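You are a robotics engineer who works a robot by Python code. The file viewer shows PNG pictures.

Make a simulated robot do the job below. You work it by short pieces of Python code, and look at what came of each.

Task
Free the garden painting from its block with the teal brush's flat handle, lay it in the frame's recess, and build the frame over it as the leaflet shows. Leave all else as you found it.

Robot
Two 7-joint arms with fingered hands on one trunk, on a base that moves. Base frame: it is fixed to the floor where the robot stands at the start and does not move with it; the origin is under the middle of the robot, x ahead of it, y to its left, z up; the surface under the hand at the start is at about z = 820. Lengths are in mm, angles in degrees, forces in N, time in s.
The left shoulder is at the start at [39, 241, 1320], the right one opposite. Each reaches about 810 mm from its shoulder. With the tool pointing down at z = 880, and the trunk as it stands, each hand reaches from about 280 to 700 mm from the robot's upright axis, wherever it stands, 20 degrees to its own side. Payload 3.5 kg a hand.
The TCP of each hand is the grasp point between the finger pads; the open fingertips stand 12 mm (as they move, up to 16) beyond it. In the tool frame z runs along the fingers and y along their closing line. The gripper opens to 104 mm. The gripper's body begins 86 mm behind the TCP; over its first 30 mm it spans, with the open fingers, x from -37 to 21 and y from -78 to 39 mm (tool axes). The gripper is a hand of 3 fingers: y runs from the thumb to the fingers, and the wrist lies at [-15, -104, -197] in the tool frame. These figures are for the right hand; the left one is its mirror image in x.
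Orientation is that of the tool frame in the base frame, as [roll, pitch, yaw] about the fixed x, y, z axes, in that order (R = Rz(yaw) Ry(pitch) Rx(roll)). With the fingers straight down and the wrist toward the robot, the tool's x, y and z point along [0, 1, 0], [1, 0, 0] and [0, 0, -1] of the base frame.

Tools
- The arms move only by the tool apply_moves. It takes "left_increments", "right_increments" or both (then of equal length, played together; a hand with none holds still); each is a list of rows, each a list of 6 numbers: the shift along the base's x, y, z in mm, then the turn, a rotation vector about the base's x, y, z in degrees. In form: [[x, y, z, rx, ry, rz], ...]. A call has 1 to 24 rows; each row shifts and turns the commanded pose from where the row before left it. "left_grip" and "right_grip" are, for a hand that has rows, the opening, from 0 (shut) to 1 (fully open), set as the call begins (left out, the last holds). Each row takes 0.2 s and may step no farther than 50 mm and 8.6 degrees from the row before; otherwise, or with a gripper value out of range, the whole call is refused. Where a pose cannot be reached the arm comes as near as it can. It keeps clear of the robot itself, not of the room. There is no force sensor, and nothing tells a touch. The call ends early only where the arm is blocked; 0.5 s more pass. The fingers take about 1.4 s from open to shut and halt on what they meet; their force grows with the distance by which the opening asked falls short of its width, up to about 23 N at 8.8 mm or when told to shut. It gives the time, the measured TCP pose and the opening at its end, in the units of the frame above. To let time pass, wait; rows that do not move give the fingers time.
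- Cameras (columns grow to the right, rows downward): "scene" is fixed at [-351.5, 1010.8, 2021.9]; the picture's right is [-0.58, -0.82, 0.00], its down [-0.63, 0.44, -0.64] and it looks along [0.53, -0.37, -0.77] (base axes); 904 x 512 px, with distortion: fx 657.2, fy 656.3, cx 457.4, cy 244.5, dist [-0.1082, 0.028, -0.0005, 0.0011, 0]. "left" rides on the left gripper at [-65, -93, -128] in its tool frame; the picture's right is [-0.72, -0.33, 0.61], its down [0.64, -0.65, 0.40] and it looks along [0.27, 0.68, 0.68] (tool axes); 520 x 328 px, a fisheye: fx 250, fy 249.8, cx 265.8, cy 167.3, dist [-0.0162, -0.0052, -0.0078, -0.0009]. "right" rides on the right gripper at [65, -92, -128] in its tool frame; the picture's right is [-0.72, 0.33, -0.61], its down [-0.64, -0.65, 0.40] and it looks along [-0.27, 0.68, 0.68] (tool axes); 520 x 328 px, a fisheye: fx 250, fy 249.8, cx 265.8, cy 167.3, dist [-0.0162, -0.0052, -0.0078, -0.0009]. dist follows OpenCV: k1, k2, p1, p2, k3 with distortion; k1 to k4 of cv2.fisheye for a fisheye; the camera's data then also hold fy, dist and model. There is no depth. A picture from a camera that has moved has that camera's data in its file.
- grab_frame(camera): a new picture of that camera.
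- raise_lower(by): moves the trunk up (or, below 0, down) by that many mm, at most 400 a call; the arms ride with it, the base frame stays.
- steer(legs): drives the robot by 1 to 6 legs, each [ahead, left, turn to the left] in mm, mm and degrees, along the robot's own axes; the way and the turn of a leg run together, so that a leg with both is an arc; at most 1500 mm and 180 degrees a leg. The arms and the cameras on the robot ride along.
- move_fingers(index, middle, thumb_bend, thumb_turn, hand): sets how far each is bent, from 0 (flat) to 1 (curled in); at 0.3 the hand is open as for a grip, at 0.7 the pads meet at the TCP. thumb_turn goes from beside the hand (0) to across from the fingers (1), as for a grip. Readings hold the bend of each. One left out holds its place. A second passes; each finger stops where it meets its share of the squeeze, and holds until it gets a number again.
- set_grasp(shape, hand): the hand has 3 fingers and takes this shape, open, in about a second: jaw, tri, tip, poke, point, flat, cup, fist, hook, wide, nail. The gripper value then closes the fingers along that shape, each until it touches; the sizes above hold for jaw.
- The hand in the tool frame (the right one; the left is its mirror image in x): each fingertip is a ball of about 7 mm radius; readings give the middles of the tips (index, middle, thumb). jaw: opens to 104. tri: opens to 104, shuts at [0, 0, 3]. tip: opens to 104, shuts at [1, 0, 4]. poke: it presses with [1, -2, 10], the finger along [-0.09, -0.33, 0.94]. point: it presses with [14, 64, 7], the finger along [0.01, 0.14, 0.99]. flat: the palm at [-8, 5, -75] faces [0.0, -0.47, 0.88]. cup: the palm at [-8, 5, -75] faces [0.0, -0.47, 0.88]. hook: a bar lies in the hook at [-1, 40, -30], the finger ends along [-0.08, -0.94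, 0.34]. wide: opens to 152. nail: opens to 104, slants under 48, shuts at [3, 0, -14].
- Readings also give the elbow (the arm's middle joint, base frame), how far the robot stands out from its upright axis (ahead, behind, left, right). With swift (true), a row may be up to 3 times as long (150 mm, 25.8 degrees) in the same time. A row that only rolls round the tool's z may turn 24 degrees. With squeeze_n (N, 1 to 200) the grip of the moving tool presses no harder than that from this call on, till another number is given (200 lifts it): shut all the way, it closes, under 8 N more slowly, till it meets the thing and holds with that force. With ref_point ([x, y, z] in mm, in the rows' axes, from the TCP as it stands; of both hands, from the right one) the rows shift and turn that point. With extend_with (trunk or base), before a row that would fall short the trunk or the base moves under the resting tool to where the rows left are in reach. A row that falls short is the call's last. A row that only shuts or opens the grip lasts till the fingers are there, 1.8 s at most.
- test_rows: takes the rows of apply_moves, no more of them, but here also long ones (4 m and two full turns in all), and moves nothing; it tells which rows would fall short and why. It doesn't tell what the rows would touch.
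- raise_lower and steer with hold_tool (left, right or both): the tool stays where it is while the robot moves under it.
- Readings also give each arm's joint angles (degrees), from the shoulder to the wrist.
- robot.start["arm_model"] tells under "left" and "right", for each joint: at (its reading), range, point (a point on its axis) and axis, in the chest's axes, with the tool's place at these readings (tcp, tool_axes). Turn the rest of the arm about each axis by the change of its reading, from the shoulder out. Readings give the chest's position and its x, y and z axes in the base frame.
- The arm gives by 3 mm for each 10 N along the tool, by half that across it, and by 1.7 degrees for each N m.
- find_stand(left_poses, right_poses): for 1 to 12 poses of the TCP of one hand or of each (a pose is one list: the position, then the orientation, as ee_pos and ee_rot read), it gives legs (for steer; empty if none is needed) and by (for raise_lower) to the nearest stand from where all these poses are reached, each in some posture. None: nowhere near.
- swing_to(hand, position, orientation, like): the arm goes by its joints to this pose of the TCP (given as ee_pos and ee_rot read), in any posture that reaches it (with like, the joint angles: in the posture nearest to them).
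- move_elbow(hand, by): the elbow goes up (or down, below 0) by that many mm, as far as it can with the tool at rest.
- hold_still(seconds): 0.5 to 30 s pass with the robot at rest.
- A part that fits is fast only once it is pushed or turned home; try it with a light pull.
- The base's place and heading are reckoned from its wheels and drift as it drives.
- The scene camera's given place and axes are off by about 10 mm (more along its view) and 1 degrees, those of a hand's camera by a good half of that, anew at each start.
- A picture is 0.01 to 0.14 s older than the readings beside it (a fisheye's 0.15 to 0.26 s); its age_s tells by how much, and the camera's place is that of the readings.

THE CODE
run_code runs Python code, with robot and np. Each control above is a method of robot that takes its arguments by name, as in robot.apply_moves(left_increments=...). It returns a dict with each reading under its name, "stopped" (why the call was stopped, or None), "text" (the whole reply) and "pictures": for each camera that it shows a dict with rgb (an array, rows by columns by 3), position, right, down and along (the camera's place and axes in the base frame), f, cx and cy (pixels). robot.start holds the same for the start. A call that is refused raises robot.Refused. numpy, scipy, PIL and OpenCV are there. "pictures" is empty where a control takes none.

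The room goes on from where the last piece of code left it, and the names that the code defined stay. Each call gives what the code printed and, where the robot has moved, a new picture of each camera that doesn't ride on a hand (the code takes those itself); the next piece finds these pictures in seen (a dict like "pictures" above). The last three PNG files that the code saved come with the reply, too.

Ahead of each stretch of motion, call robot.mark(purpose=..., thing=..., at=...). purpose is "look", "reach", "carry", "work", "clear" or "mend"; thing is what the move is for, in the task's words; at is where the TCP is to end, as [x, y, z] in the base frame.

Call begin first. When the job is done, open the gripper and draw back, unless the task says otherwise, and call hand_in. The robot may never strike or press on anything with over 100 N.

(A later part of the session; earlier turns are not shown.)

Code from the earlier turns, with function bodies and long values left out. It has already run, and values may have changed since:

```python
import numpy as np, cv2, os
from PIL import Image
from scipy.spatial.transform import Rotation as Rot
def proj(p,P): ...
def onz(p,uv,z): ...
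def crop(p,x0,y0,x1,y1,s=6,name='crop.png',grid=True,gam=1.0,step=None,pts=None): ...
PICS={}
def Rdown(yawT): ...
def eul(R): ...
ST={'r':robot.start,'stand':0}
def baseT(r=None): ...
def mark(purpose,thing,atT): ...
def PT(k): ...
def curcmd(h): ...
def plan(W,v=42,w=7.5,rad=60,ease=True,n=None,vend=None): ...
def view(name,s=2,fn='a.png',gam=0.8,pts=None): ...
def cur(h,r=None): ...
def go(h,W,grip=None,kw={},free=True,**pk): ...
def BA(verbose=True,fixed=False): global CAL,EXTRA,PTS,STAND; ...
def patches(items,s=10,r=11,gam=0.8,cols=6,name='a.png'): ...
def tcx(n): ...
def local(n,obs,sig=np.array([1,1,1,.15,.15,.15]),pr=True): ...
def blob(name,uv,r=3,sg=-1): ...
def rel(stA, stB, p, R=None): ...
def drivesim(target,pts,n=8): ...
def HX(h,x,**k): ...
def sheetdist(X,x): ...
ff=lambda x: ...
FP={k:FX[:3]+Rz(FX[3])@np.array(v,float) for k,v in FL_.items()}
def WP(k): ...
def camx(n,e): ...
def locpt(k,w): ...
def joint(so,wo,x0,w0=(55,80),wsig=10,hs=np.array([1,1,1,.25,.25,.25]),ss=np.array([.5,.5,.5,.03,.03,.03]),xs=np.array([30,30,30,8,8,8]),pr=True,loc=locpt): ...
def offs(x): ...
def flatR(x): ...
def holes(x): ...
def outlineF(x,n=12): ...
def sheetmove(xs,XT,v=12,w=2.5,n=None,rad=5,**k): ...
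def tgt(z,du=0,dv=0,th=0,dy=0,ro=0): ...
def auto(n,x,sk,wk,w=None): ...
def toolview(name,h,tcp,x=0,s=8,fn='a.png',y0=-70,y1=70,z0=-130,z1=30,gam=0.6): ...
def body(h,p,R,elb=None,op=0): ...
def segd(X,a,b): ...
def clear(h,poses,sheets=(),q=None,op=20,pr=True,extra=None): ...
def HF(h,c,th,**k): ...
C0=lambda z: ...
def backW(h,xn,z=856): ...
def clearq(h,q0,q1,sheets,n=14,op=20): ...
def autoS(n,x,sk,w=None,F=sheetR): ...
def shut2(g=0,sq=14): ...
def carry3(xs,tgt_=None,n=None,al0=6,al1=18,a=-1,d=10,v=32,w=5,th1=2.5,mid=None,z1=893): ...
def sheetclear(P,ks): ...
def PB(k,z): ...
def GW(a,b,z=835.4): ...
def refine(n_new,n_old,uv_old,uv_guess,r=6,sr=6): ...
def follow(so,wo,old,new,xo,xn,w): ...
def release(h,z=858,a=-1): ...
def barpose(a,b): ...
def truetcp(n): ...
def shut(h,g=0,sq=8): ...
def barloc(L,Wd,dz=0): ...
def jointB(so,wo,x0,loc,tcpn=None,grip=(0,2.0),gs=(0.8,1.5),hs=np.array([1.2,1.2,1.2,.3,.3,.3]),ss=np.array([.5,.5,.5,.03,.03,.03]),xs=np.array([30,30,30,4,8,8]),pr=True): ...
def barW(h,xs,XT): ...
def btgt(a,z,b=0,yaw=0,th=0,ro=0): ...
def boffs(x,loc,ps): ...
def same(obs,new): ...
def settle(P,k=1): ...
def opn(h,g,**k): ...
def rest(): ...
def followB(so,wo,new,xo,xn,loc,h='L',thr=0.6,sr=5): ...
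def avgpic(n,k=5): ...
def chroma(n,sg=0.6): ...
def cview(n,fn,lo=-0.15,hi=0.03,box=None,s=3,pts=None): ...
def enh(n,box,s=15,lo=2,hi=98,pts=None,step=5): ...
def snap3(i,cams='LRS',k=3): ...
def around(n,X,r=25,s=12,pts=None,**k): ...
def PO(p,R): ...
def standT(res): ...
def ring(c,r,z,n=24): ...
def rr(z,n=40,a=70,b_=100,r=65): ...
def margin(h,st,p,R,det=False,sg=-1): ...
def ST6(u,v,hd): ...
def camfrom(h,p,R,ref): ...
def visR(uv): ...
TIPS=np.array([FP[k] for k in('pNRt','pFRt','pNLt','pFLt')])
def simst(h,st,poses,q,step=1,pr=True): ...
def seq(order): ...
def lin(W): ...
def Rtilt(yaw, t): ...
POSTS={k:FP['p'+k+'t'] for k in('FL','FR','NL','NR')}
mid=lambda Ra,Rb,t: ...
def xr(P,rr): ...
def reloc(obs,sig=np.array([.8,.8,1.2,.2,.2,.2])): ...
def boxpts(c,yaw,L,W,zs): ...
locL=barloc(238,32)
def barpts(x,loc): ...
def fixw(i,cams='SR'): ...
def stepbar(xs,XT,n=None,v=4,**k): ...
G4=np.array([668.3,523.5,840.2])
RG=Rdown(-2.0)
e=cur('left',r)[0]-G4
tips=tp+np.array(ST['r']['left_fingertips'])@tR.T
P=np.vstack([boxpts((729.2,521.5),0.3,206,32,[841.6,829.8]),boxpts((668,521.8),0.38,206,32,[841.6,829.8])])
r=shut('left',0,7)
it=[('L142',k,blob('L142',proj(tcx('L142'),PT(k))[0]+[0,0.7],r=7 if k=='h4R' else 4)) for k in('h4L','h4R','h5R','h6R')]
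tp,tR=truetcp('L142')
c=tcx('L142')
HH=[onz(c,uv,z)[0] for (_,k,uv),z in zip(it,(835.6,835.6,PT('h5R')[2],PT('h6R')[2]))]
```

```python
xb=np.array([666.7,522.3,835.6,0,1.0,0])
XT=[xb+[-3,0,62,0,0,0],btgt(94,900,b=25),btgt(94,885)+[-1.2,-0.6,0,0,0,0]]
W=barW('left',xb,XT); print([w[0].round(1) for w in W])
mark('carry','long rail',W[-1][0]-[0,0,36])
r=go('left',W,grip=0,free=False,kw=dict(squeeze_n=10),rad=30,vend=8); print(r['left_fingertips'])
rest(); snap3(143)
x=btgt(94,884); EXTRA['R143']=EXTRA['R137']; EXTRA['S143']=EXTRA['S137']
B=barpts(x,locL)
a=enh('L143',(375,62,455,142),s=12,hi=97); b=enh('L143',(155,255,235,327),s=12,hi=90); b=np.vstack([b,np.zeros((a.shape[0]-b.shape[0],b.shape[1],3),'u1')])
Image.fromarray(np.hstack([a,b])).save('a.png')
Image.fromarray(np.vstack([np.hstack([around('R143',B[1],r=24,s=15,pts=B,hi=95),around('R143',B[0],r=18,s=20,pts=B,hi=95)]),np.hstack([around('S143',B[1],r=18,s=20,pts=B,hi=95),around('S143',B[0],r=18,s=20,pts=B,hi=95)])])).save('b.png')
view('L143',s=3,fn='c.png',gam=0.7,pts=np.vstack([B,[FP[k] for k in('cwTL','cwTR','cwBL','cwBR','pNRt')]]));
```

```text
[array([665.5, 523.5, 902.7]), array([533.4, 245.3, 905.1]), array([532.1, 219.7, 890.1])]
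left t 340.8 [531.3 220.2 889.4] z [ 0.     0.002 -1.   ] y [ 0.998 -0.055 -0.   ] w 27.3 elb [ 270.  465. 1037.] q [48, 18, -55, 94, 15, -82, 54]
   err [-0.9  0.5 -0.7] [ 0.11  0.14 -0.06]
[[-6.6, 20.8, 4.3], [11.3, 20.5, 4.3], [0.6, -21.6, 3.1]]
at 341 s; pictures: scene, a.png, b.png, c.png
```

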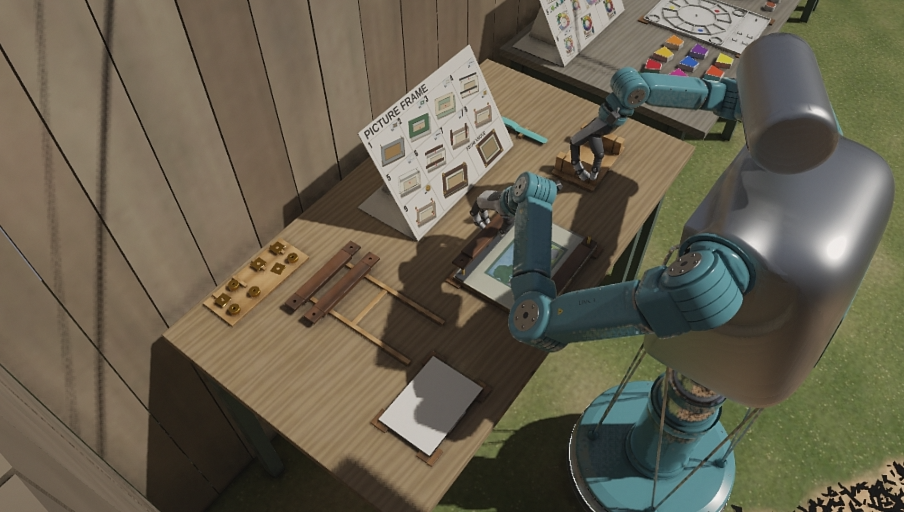

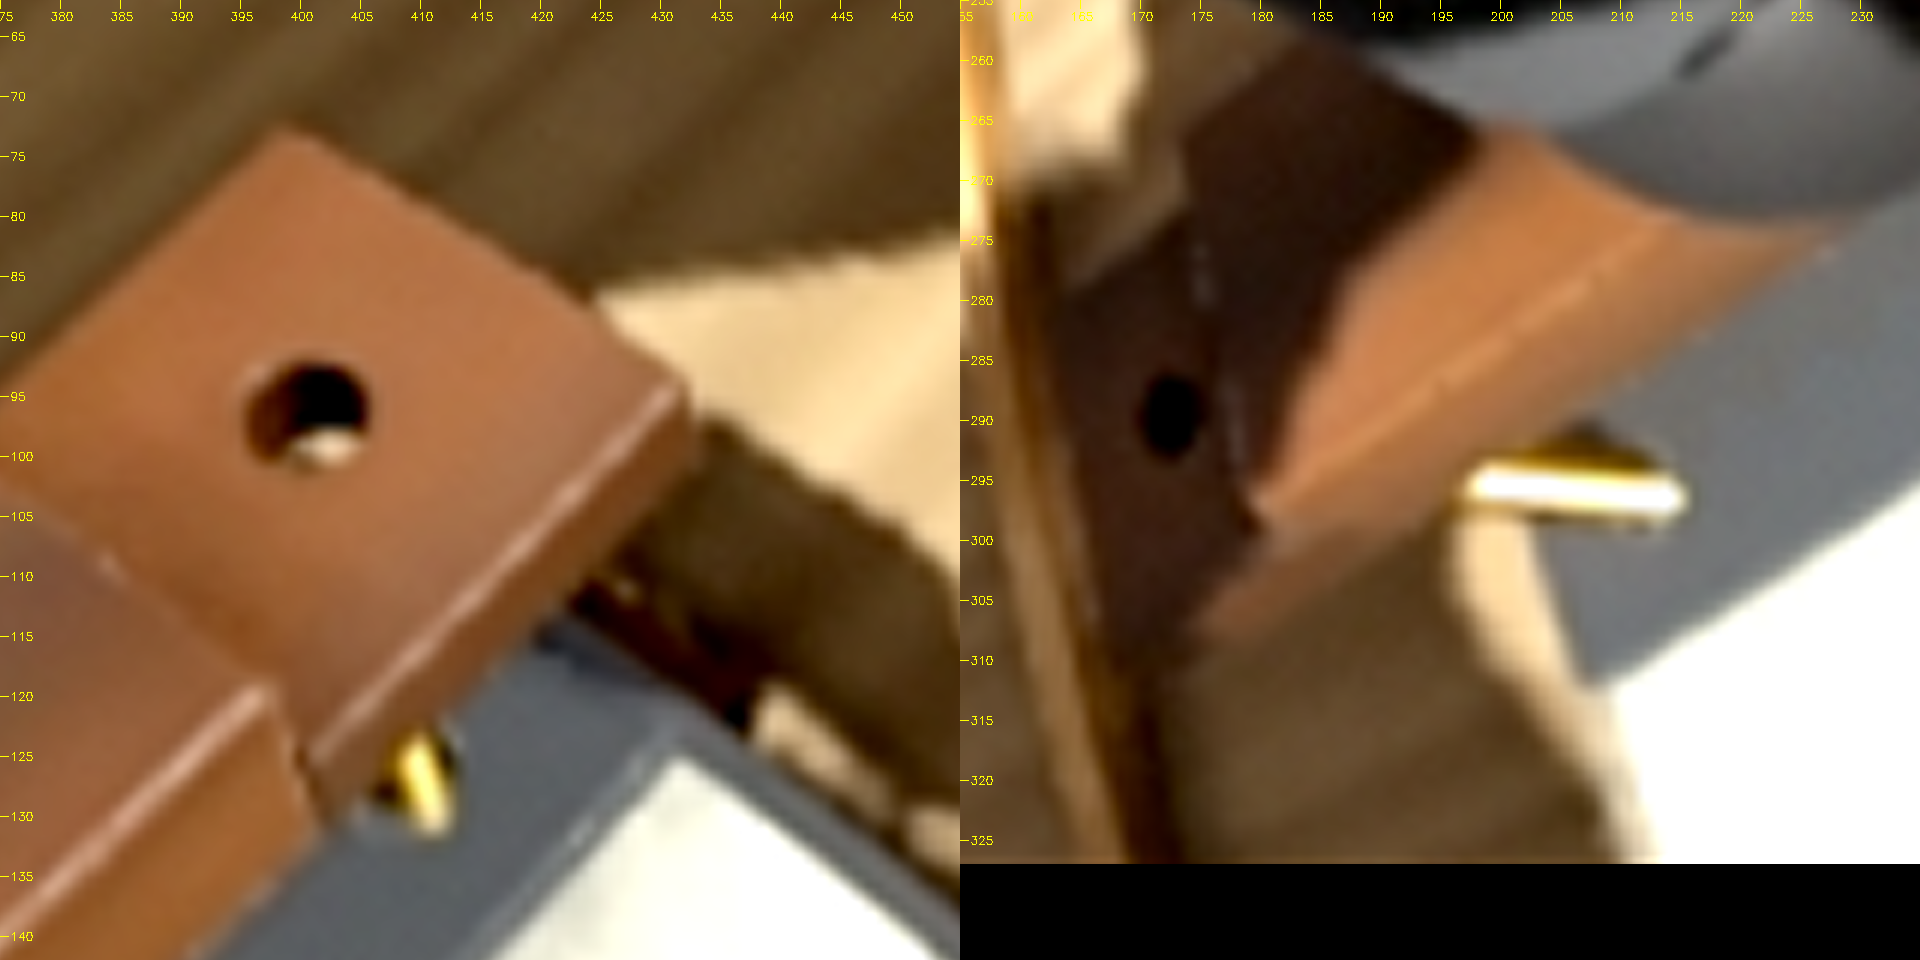

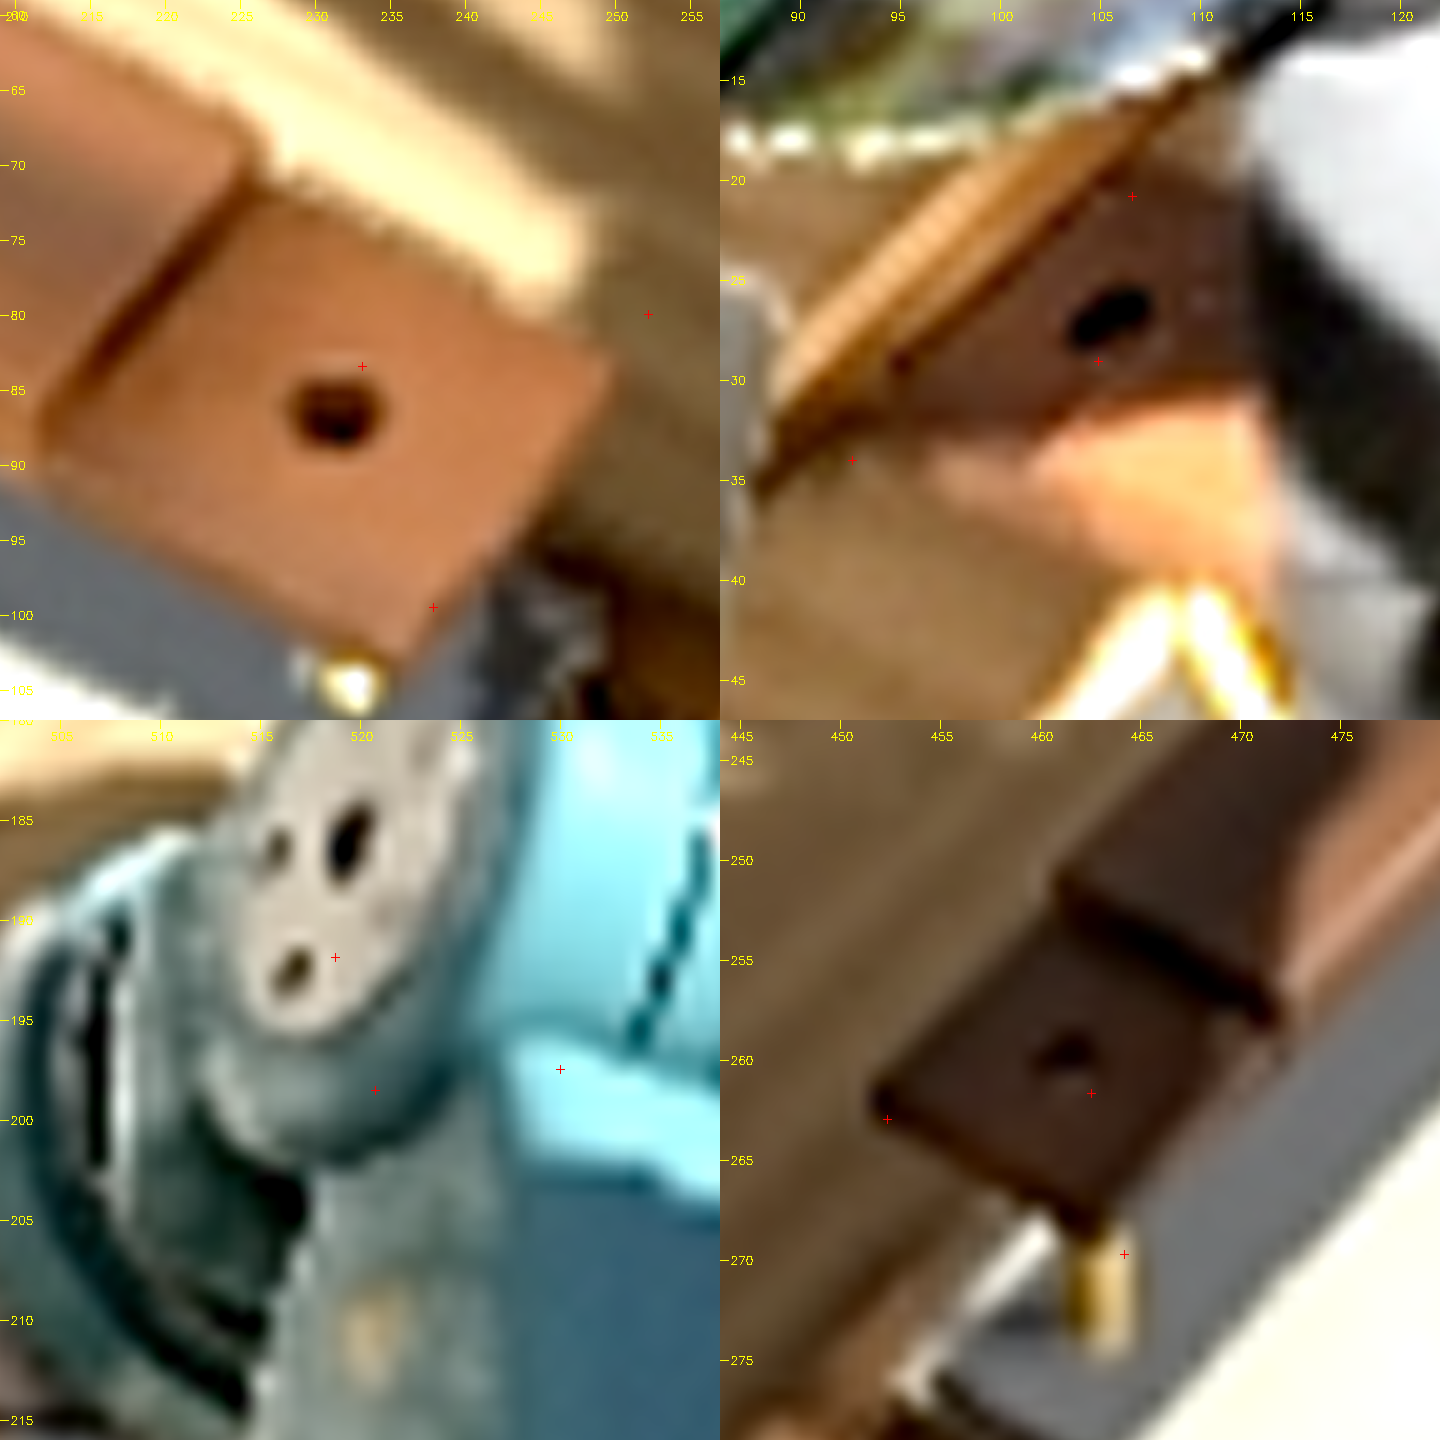

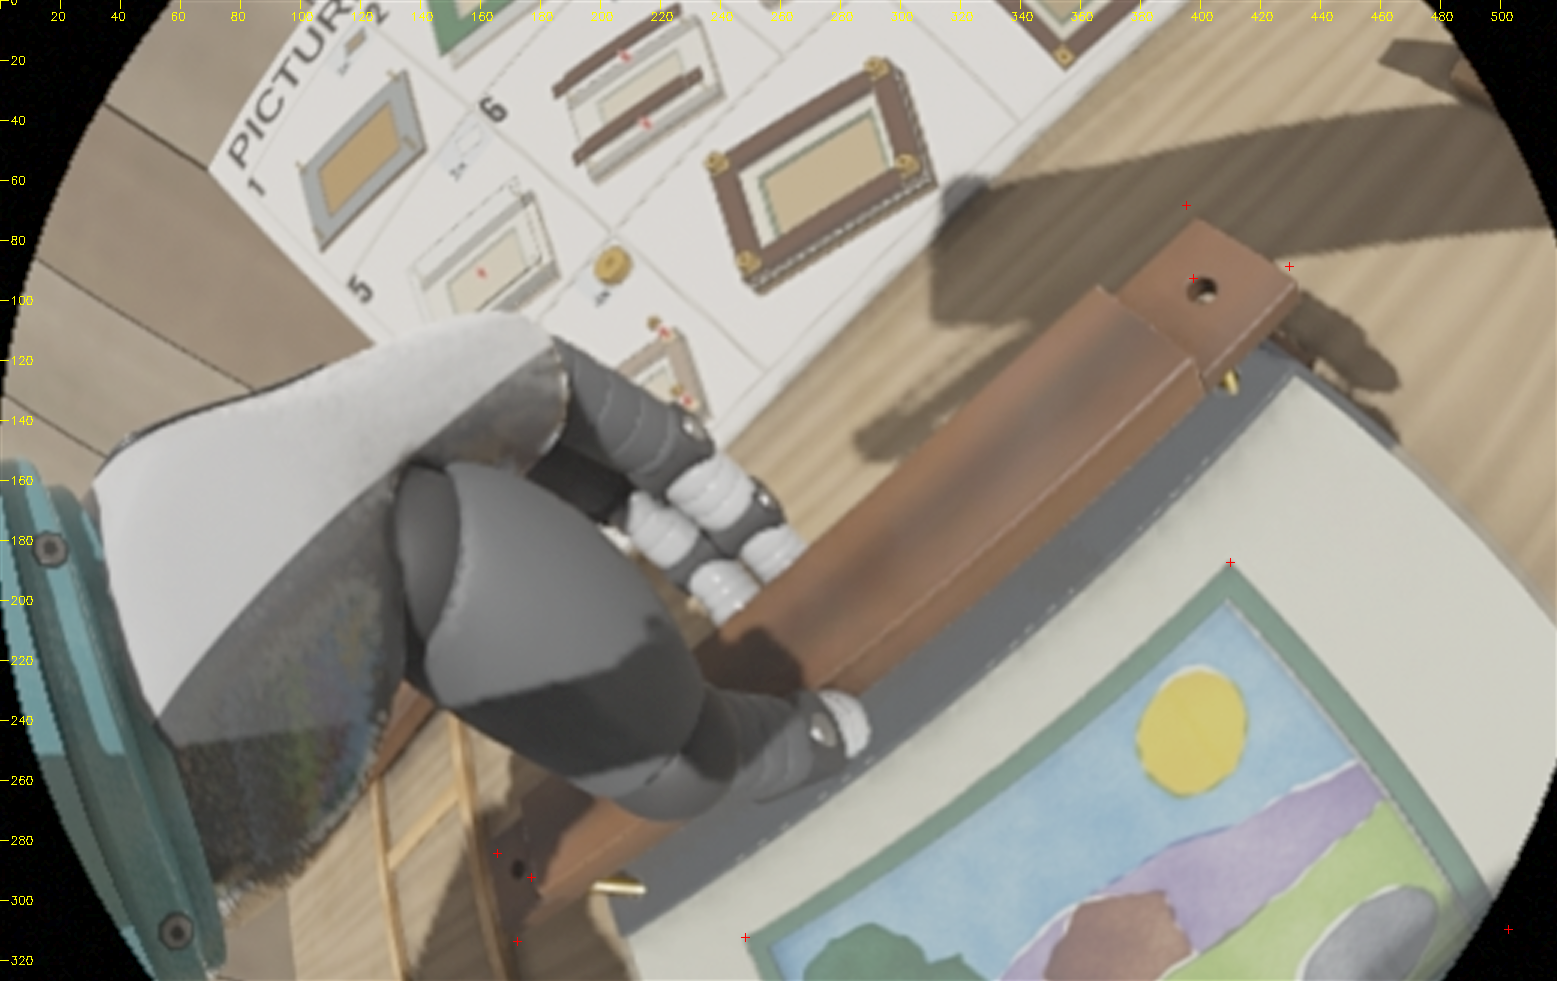

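```python
so=[('L143','hR',(400.6,96.7)),('L143','RF',(398.8,72.0),.6),('L143','RN',(432.3,93.7),.6),('L143','hL',(172.6,289.7)),('L143','LF',(162.3,280.6),1.0),
    ('R143','hR',(231.3,86.6),.3),('R143','RF',(250.4,83.2),.6),('R143','RN',(235.7,104.2),.8),('R143','hL',(105.5,26.9)),('S143','hL',(461.4,259.5),.3),('S143','LF',(451.5,261),.8),('S143','LN',(462.8,268),.8)]
wl=[('L143',PB('pFRb',842.4),(410.2,128.3),.6),('L143',PB('pFLb',842.4),(212.6,295.2),.7),('L143','cwTR',(409.7,187.6)),('L143','cwTL',(248.4,312.2))]
patches([(o[0],'w',o[2]) for o in wl],s=16,r=11,cols=4,gam=0.7)
xs=jointB(so,wl+fixw(143),btgt(94,885),locL,'L143',grip=(-0.4,5.0)); boffs(xs,locL,('pFLt','pFRt'))
```

```text
x [531.23 219.26 885.84   0.43  -1.44   1.36] sd [0.35 0.28 0.52 1.33 0.16 0.2 ]
{'L143': [0.16, -0.31, -0.84, -0.03, 0.11, 0.0], 'R143': [-0.21, -0.44, -0.45, -0.0, -0.08, 0.11], 'S143': [0.05, -0.09, -0.01, -0.01, -0.0, -0.0]}
[('R143', 'RN', [-0.1, -1.3]), ('L143', [531.0, 100.0, 842.0], [-1.7, -1.6]), ('R143', 'cwBL', [0.6, -0.0])]
in tool [-0.7  0.1  4.3] true tcp [531.2 219.9 890.2] cmd [532.1 219.7 890.1]
hL [ 2.4  0.1 16. ]  hR [-3.   0.2 10.3]
at 341 s; pictures: a.png
```

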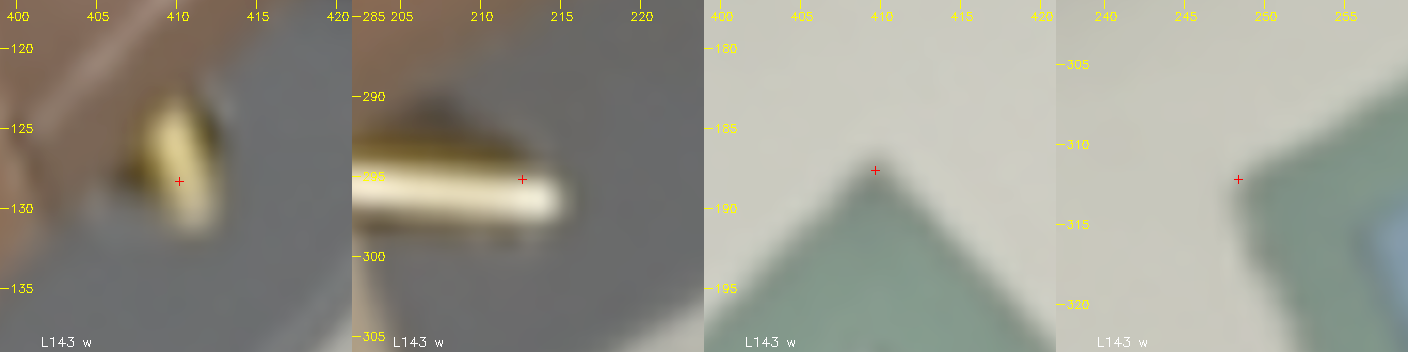

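```python
wl=[('L143',PB('pFRb',840.4),(409.7,128.2),.7),('L143',PB('pFLb',840.4),(212.5,295.3),.7),('L143','cwTR',(409.8,186.3)),('L143','cwTL',(247.6,311.8))]
xs=jointB(so,wl+fixw(143),btgt(94,885),locL,'L143',grip=(-0.4,5.0)); boffs(xs,locL,('pFLt','pFRt'))
xn=btgt(94,881,th=0)
r=stepbar(xs,[xn],n=2); snap3(144)
so2,wl2=followB(so,wl,'144',xs,xn,locL)
xs2=jointB(so2,wl2+fixw(144),xn,locL,'L144',grip=(-0.4,5.0)); boffs(xs2,locL,('pFLt','pFRt'))
patches([(o[0],o[1] if isinstance(o[1],str) else 'base',o[2]) for o in so2+wl2],s=11,r=11,cols=8,gam=0.5)
```

```text
x [531.28 219.46 884.76   0.49  -1.4    1.45] sd [0.34 0.28 0.51 1.33 0.16 0.2 ]
{'L143': [0.09, 0.31, -0.06, 0.03, -0.05, -0.01], 'R143': [-0.24, -0.28, -0.03, 0.01, -0.05, 0.08], 'S143': [0.04, -0.06, -0.01, -0.01, -0.0, 0.0]}
[('S143', 'hL', [0.2, 0.6]), ('L143', [531.0, 100.0, 840.0], [-0.9, -1.3]), ('R143', 'pNLt', [-0.6, 0.2])]
in tool [-0.9  0.2  4.3] true tcp [531.1 220.3 889.1] cmd [532.1 219.7 890.1]
hL [ 2.4  0.3 15.1]  hR [-2.8  0.4  9. ]  
left t 341.9 [532.6 220.2 885.4] z [-0.006 -0.02  -1.   ] y [ 0.999 -0.032 -0.005] w 27.3 elb [ 264.  465. 1039.] q [48, 18, -55, 93, 15, -82, 55]
   err [ 0.2  0.7 -1. ] [ 0.29 -0.02  0.  ]
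lost L144 LF [162.3 280.6] 0.17
lost R144 hL [105.8  30.8] 0.58
lost S144 hL [462.3 261.8] 0.59
x [531.55 219.79 880.72   2.7   -0.15   0.27] sd [0.39 0.31 0.56 1.54 0.2  0.23]
{'L144': [-0.02, 0.56, 0.29, 0.02, -0.1, 0.07], 'R144': [-0.32, -0.16, 0.2, 0.01, -0.04, 0.05], 'S144': [0.02, -0.12, -0.03, -0.01, -0.0, -0.0]}
[('R144', 'RN', [1.4, -0.6]), ('S144', 'LN', [1.3, 0.5]), ('R144', 'pNLt', [-0.7, 0.2])]
in tool [-0.7 -0.6  4. ] true tcp [532.2 220.5 884.7] cmd [532.4 219.5 886.4]
hL [0.1 0.7 8.6]  hR [0.  0.7 7.5]
at 342 s; pictures: scene, a.png
```

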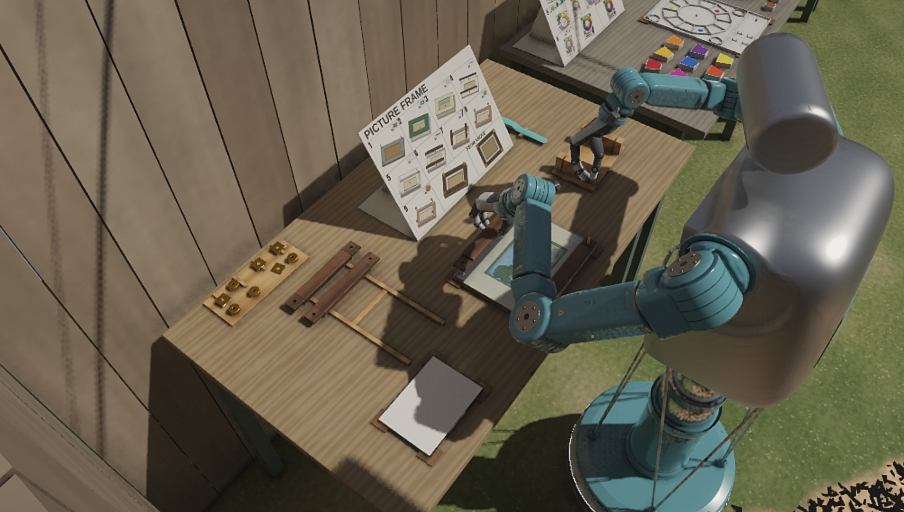

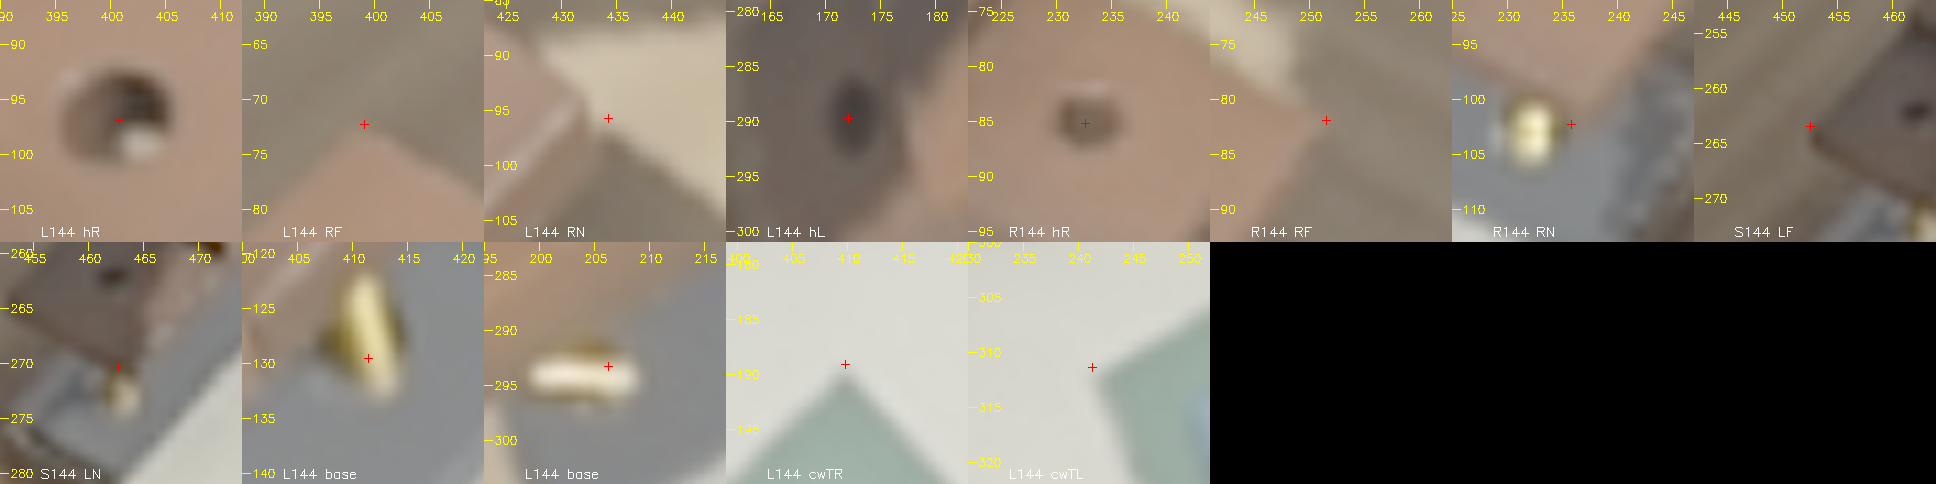

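```python
B=barpts(xs2,locL)
Image.fromarray(np.hstack([around('R144',B[1],r=15,s=20,pts=B,hi=95),around('R144',B[0],r=15,s=20,pts=B,hi=90),around('S144',B[0],r=15,s=20,pts=B,hi=90)])).save('a.png')
print(proj(tcx('R144'),B).round(1),proj(tcx('S144'),B).round(1))
```

```text
[[105.3  30.5]
 [232.5  85.4]
 [ 93.2  35.6]
 [106.8  21.8]
 [237.2 101.7]
 [251.4  81.6]] [[462.4 262.6]
 [520.5 199.8]
 [464.  270.9]
 [452.2 263.7]
 [529.7 199. ]
 [518.5 192.9]]
at 342 s; pictures: a.png
```

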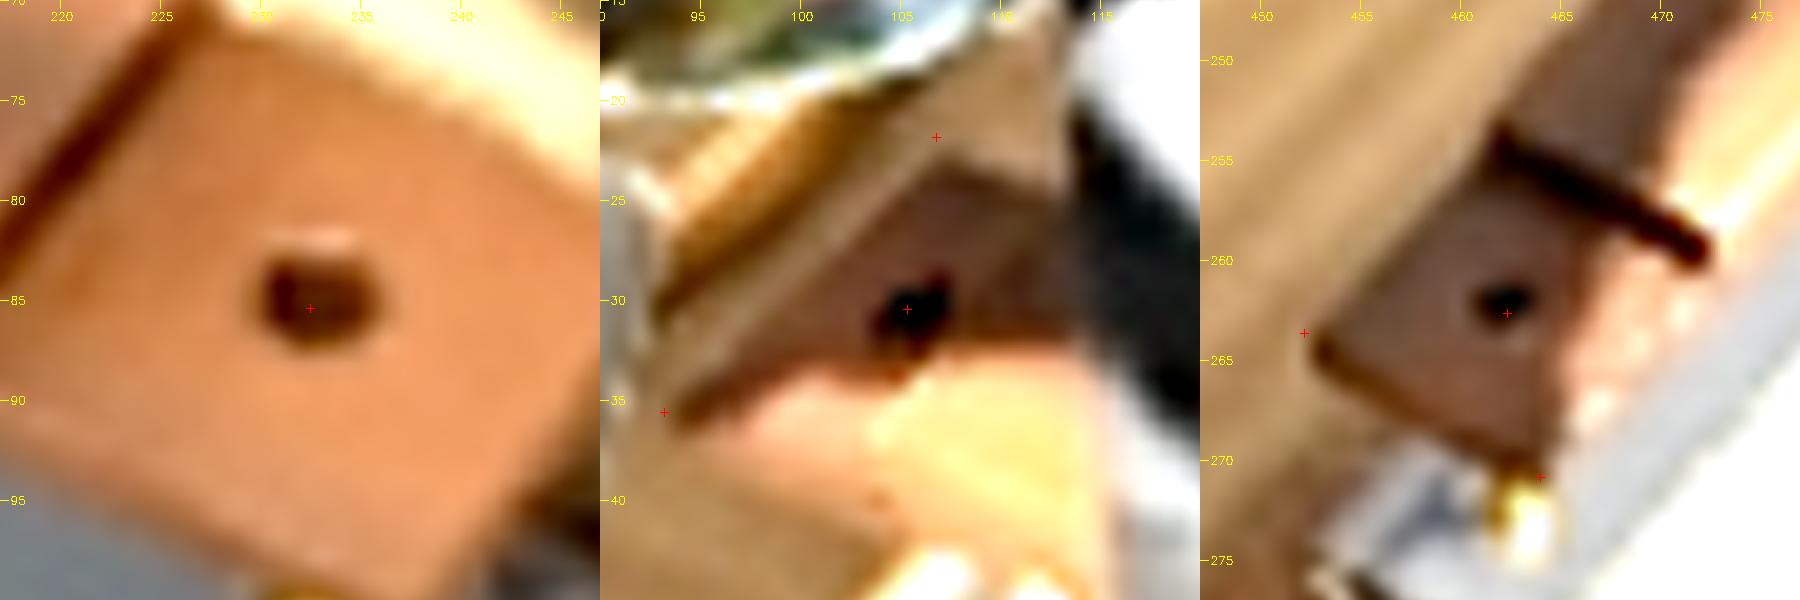

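```python
so2=[o for o in so2 if o[1] not in('RN','LN','hR') or o[0]=='L144' and o[1]=='hR']+[('L144','RN',(432.3,93.8),.6),('R144','hR',(232.9,85.1),.3),('R144','hL',(105.6,30.5)),('R144','LF',(107,22.8),.8),('R144','LN',(93.2,36),.8),('S144','hL',(462.3,262.4),.3),('S144','LN',(464,270.5),.8)]
xs2=jointB(so2,wl2+fixw(144),xn,locL,'L144',grip=(-0.4,4.6)); boffs(xs2,locL,('pFLt','pFRt'))
xs2[3]=0
xn=btgt(94,869,th=0)
r=stepbar(xs2,[btgt(94,880.2),xn],v=3.5); snap3(145)
for c in 'LRS': EXTRA[c+'145']=EXTRA[c+'144']
B=barpts(xn,locL)
Image.fromarray(np.hstack([around('L145',B[1],r=20,s=12,pts=B,hi=97),around('L145',B[0],r=20,s=12,pts=B,hi=90),around('R145',B[1],r=20,s=12,pts=B,hi=95),around('S145',B[0],r=12,s=20,pts=B,hi=90)])).save('a.png')
```

```text
x [531.86 219.6  880.6   -0.26   0.03   0.31] sd [0.33 0.28 0.49 1.33 0.15 0.2 ]
{'L144': [-0.1, 0.62, 0.34, 0.01, -0.13, 0.08], 'R144': [-0.2, -0.01, 0.14, -0.02, -0.02, 0.04], 'S144': [0.02, -0.09, -0.03, -0.01, -0.0, -0.0]}
[('R144', 'pNLt', [-0.6, 0.3])]
in tool [-0.9 -0.4  4.1] true tcp [532.3 220.6 884.7] cmd [532.4 219.5 886.4]
hL [0.  0.5 8.5]  hR [0.7 0.5 7.3]  
left t 343.9 [532.2 219.3 874.2] z [-0.008 -0.032 -0.999] y [ 0.999 -0.034 -0.007] w 27.3 elb [ 262.  464. 1031.] q [47, 17, -55, 92, 14, -80, 55]
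   err [ 0.1  0.3 -0.6] [-0.1   0.11  0.07]
at 344 s; pictures: scene, a.png
```

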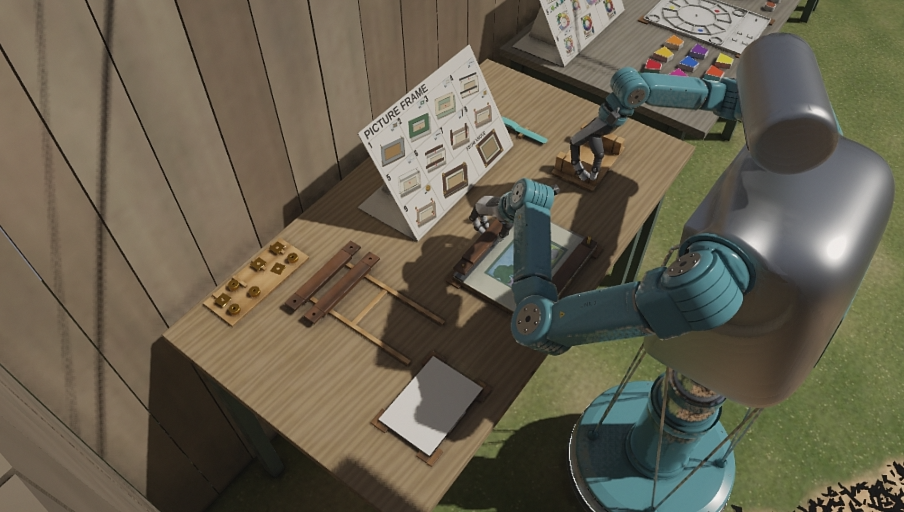

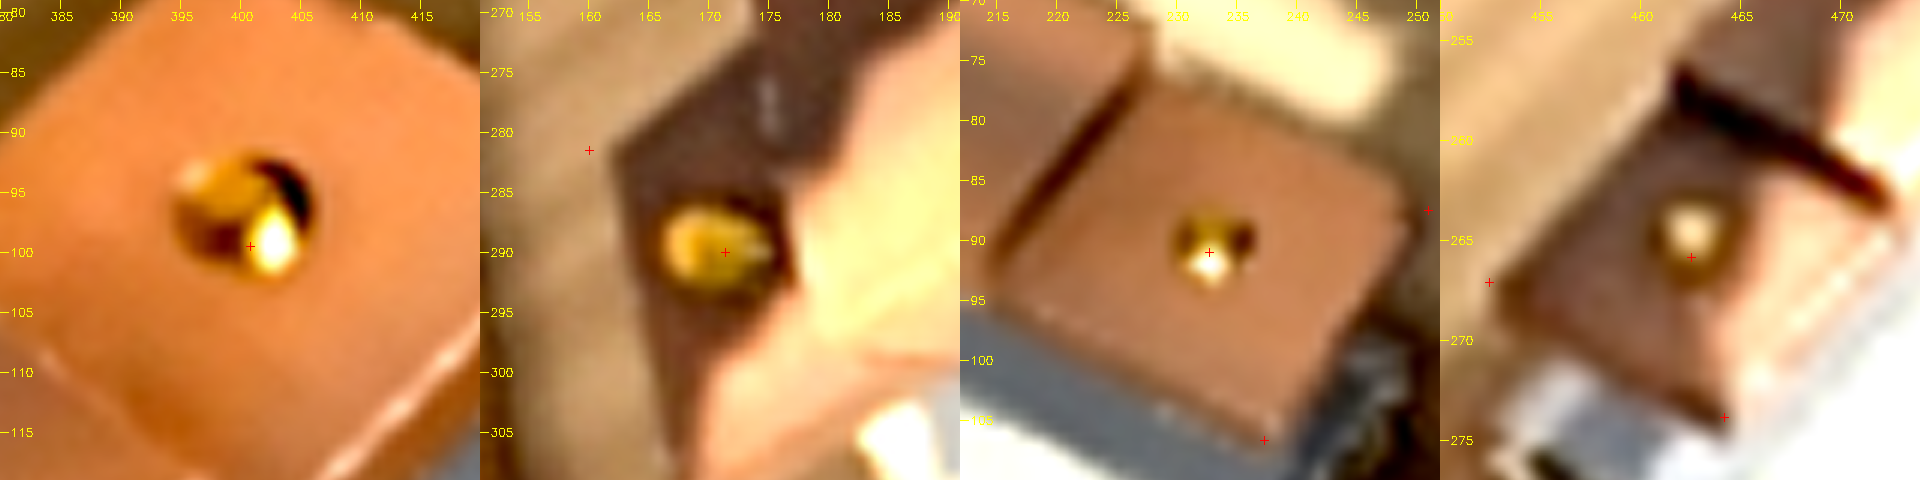

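```python
p,R=curcmd('left')
r=go('left',[(p+[0,0.2,-19.6],R)],free=False,v=8,vend=3)
mark('clear','long rail',p+[0,0,25])
r=opn('left',0.37); rest(); snap3(146,'LRS',k=2)
a=view('L146',s=3,fn='tmp.jpg',gam=0.7); b=view('R146',s=3,fn='tmp.jpg',gam=0.6); Image.fromarray(np.vstack([a,b])).save('b.png')
```

```text
left t 345.7 [532.2 219.1 855.8] z [-0.006 -0.034 -0.999] y [ 0.999 -0.033 -0.005] w 25.0 elb [ 254.  463. 1028.] q [46, 17, -55, 90, 13, -77, 55]
   err [ 0.1 -0.2  0.6] [-0.23 -0.    0.1 ]
left t 346.9 [531.  218.6 854.5] z [-0.009 -0.033 -0.999] y [ 0.999 -0.033 -0.008] w 38.5 elb [ 257.  464. 1027.] q [45, 17, -55, 89, 13, -77, 55]
  tips [[-5.5, 25.5, 3.6], [10.8, 25.8, 4.2], [-0.5, -28.5, 2.5]]
at 347 s; pictures: scene, b.png
```

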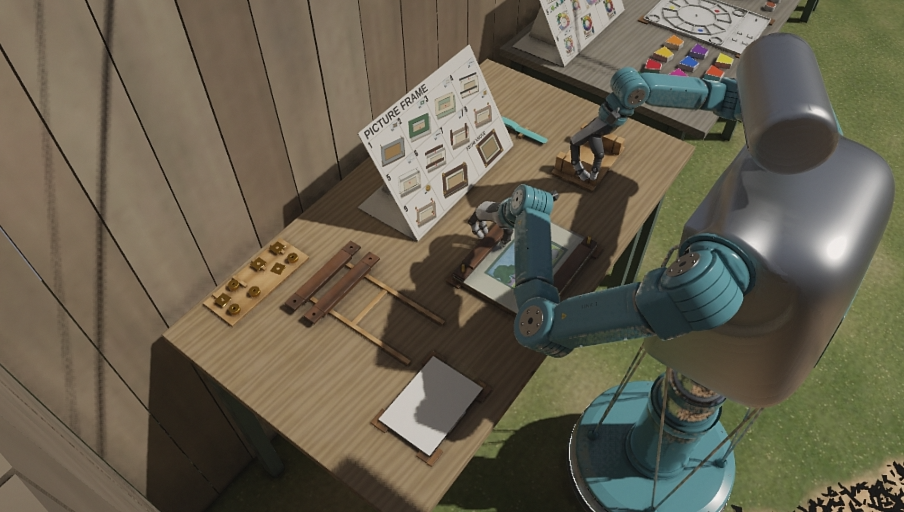

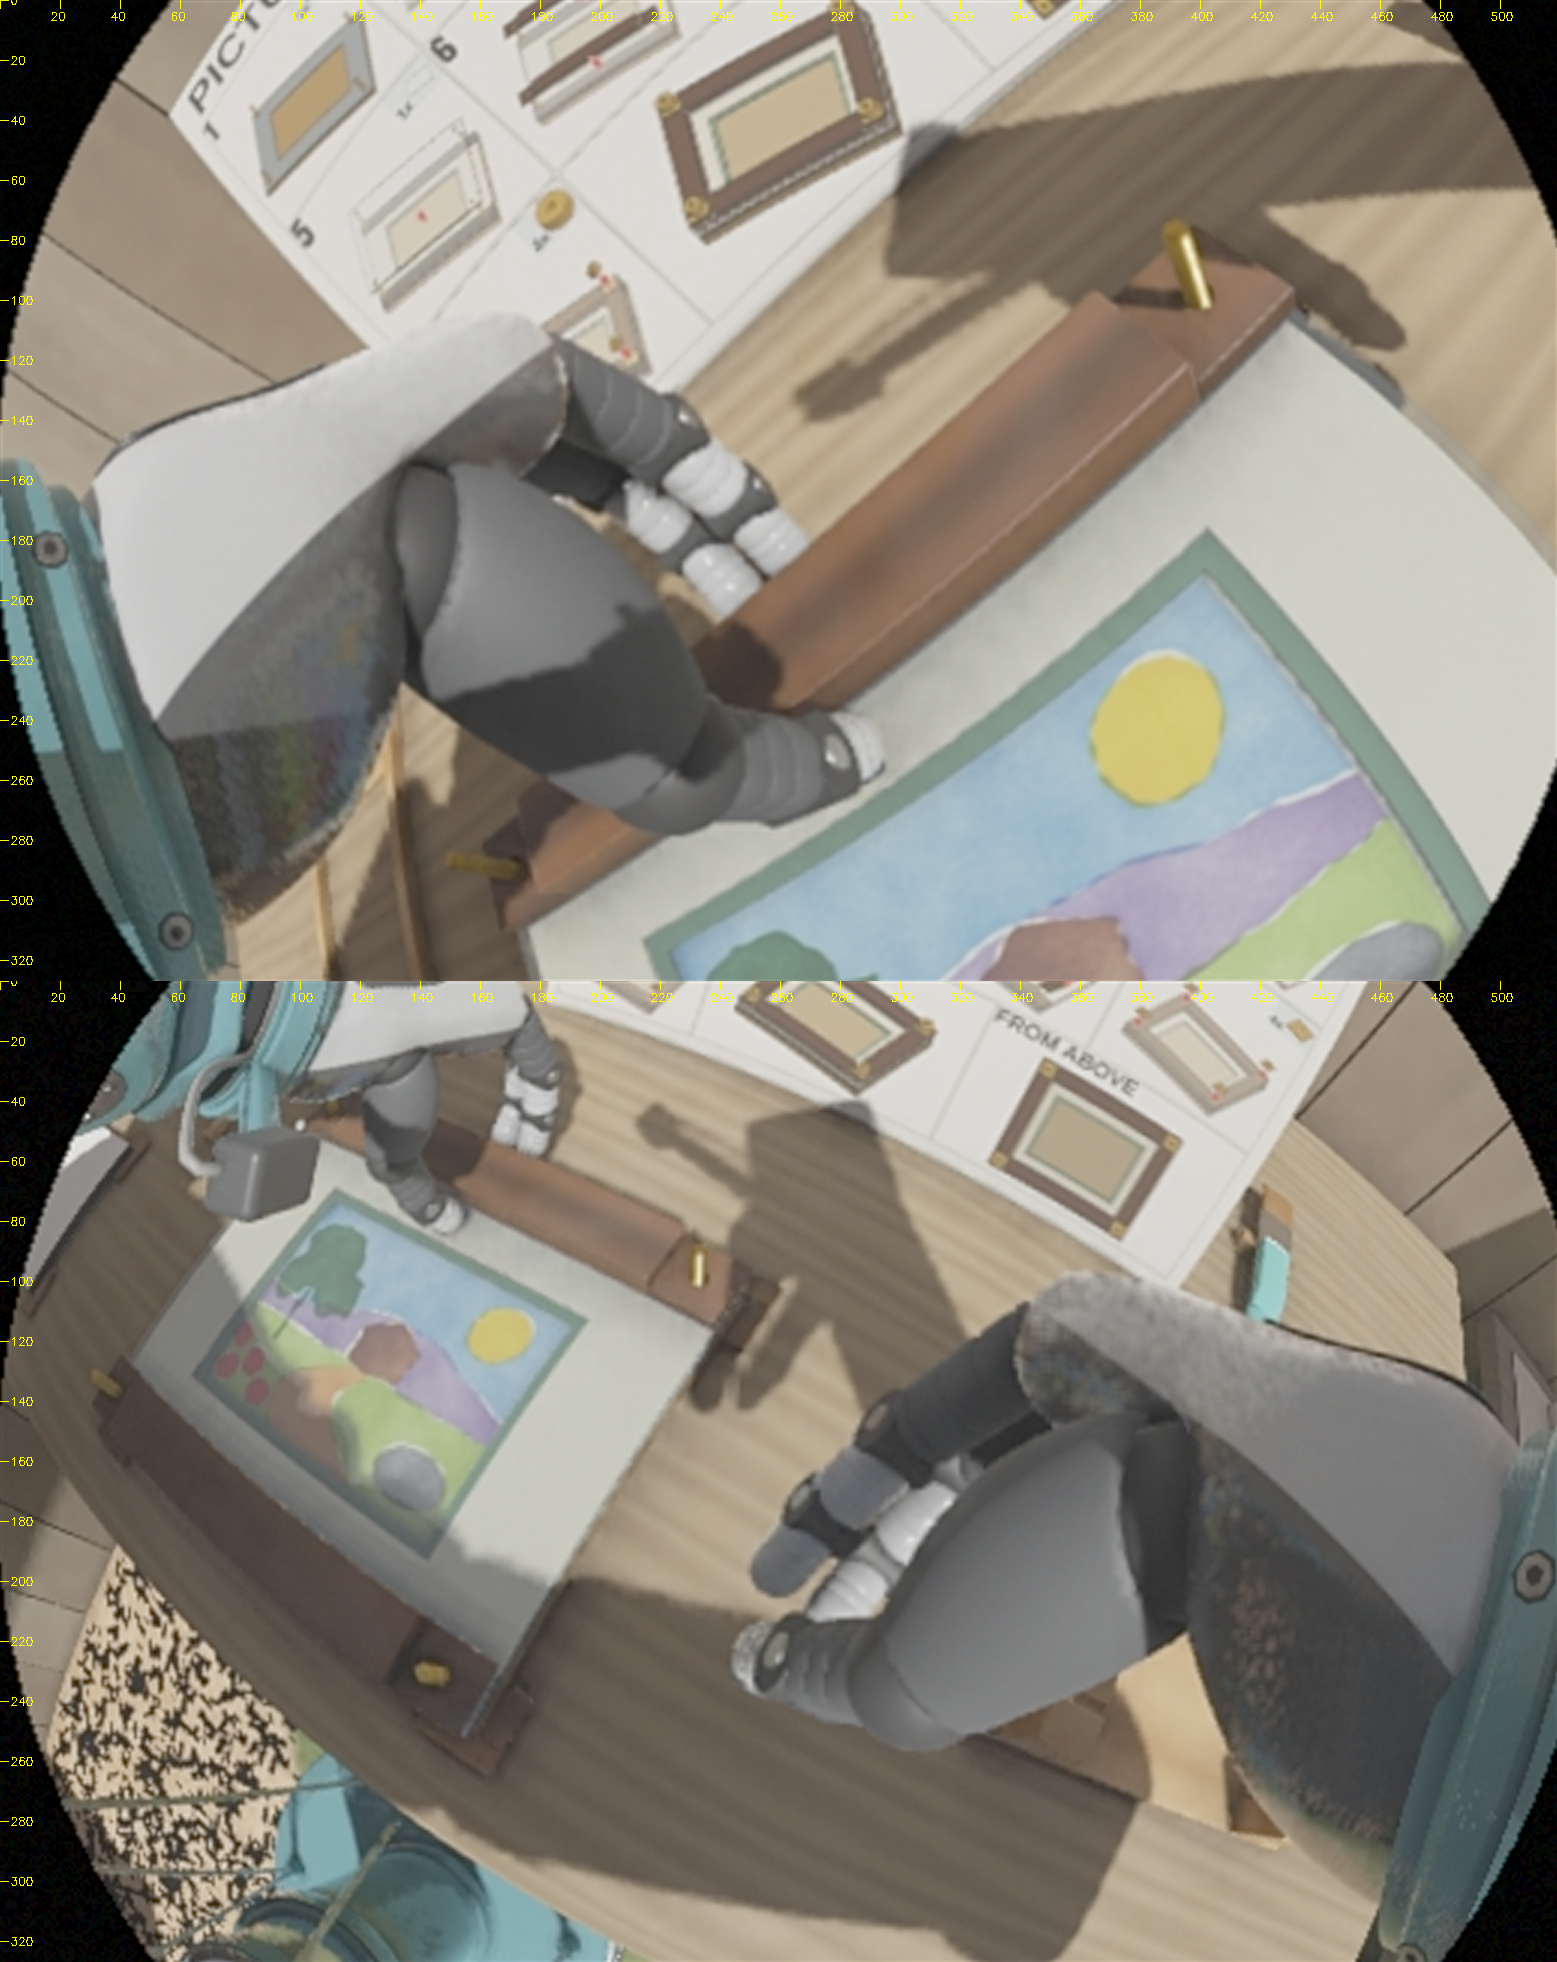

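```python
bA=baseT(); bB=np.array([108,635,-64.]); stB=ST6(*bB)
qR=np.array(ST['r']['right_joint angles']); qL=np.array(ST['r']['left_joint angles'])
p0,R0=curcmd('right'); pride,Rride=rel(bA,bB,p0,R0); print('ride',pride.round(0),eul(Rride).round(0))
c=camfrom('right',pride,Rride,'R131'); print(c['position'].round(0),proj(c,TIPS).round(0))
# left-hand volumes to keep clear of
LB=[]
for k in('NL','NR'):
    for R in (Rdown(-90),Rtilt(-90,35),Rdown(-45),Rdown(0)):
        B,rr_=body('left',POSTS[k],R,op=30); LB.append(np.c_[B,rr_])
LB=np.vstack(LB)
rng=np.random.default_rng(2); C=[]
for i in range(40000):
    p=rng.uniform([60,-20,880],[300,330,1050]); R=Rot.from_rotvec(rng.normal(0,0.45,3)).as_matrix()@Rride
    B,rr_=body('right',p,R,op=8)
    if (B[:,2]-rr_).min()<850: continue
    cl=(np.linalg.norm(B[:,None]-LB[None,:,:3],axis=2)-rr_[:,None]-LB[None,:,3]).min()
    if cl<25: continue
    c=camfrom('right',p,R,'R131'); d=TIPS-c['position']
    if (d@c['along']).min()<20: continue
    uv=proj(c,TIPS)
    if min(visR(u) for u in uv)<22: continue
    C.append((np.linalg.norm(d,axis=1).mean()+0.5*np.degrees(Rot.from_matrix(R@Rride.T).magnitude()),p,R,c['position'],uv,cl))
C.sort(key=lambda c:c[0]); print(len(C)); C2=[]
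for c in C[:150]:
    q,m=simst('right',stB,plan([(pride,Rride),(c[1],c[2])],v=70,w=12),qR,pr=False)
    if m[0]>10 and m[1]>25 and m[2]>30 and m[3]>50 and m[5]>-1: C2.append((c,q,m))
for c,q,m in C2[:10]: print(round(c[0]),c[1].round(0),eul(c[2]).round(0),'cam',c[3].round(0),'cl',round(c[5]),q.round(0),m,c[4].round(0).astype(int).tolist())
pl0,Rl0=curcmd('left')
drivesim(bB,[pl0+[0,0,70],p0],n=6)
```

```text
ride [175. 184. 956.] [-154.  -20.   22.]
[ 171.  213. 1120.] [[239.  66.]
 [184.  -3.]
 [ 72. 159.]
 [ 57.  64.]]
3118
371 [222. 145. 899.] [-172.  -40.   27.] cam [ 152.  191. 1043.] cl 25 [ 37.  43. -47. 102.  61. -46.  47.] [ 33.  46. 102. 264. -13.  -0.] [[229, 123], [170, 70], [49, 235], [48, 142]]
381 [229. 124. 888.] [-160.  -52.   13.] cam [ 143.  149. 1028.] cl 42 [ 35.  39. -43.  90.  77. -41.  39.] [ 35.  41.  90. 267. -14.  -0.] [[211, 139], [153, 98], [68, 285], [56, 196]]
385 [190. 150. 882.] [-153.  -41.    4.] cam [ 135.  170. 1038.] cl 42 [ 34.  46. -45. 102.  64. -50.  60.] [ 33.  50. 102. 266. -11.  -0.] [[187, 92], [126, 59], [55, 252], [34, 167]]
388 [223. 128. 884.] [-144.  -50.   28.] cam [ 153.   93. 1031.] cl 33 [ 52.  26. -45.  55.  97. -74.   5.] [ 38.  71.  55. 248. -21.  -0.] [[254, 95], [220, 30], [97, 199], [109, 110]]
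389 [206. 116. 904.] [-164.  -38.   32.] cam [ 144.  141. 1056.] cl 38 [ 45.  40. -46.  88.  78. -58.  27.] [ 37.  58.  88. 275. -16.  -0.] [[217, 114], [177, 50], [48, 205], [58, 115]]
391 [238. 124. 900.] [-109.  -38.  -15.] cam [ 186.   47. 1038.] cl 31 [ 55.  23. -44.  49.  95. -80.  35.] [ 34.  77.  49. 243. -18.  -0.] [[219, 107], [150, 47], [145, 260], [104, 174]]
391 [211. 154. 887.] [-150.  -49.   36.] cam [ 139.  125. 1033.] cl 35 [ 47.  31. -46.  69.  97. -71.   6.] [ 37.  69.  69. 258. -20.  -0.] [[283, 82], [246, 23], [108, 172], [126, 89]]
393 [212. 143. 887.] [-104.  -14.  -34.] cam [ 184.   42. 1016.] cl 25 [ 50.  29. -45.  64.  89. -84.  72.] [ 31.  83.  64. 254.  -8.  -0.] [[137, 102], [56, 81], [154, 276], [79, 219]]
397 [202. 126. 900.] [-151.  -46.   -1.] cam [ 136.  148. 1051.] cl 42 [ 34.  44. -43.  99.  66. -48.  61.] [ 34.  48.  99. 269. -12.  -0.] [[182, 135], [120, 99], [73, 295], [43, 211]]
398 [238. 128. 888.] [-151.  -63.   18.] cam [ 129.  114. 1012.] cl 30 [ 38.  30. -37.  69. 103. -56.   7.] [ 35.  54.  69. 241. -17.  -0.] [[245, 138], [202, 95], [105, 268], [108, 187]]
[-15. 165.  -3.] [[532, 219, 925], [412, 6, 956]]
[-31. 248. -13.] [[517, 205, 925], [361, 16, 956]]
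[-32. 333. -23.] [[500, 194, 925], [313, 36, 956]]
[-18. 417. -33.] [[481, 185, 925], [269, 63, 956]]
[ 11. 497. -44.] [[461, 181, 925], [231, 97, 956]]
[ 53. 570. -54.] [[440, 179, 925], [199, 138, 956]]
[108. 635. -64.] [[420, 182, 925], [175, 184, 956]]
at 347 s; pictures: none, as the robot has not moved
```

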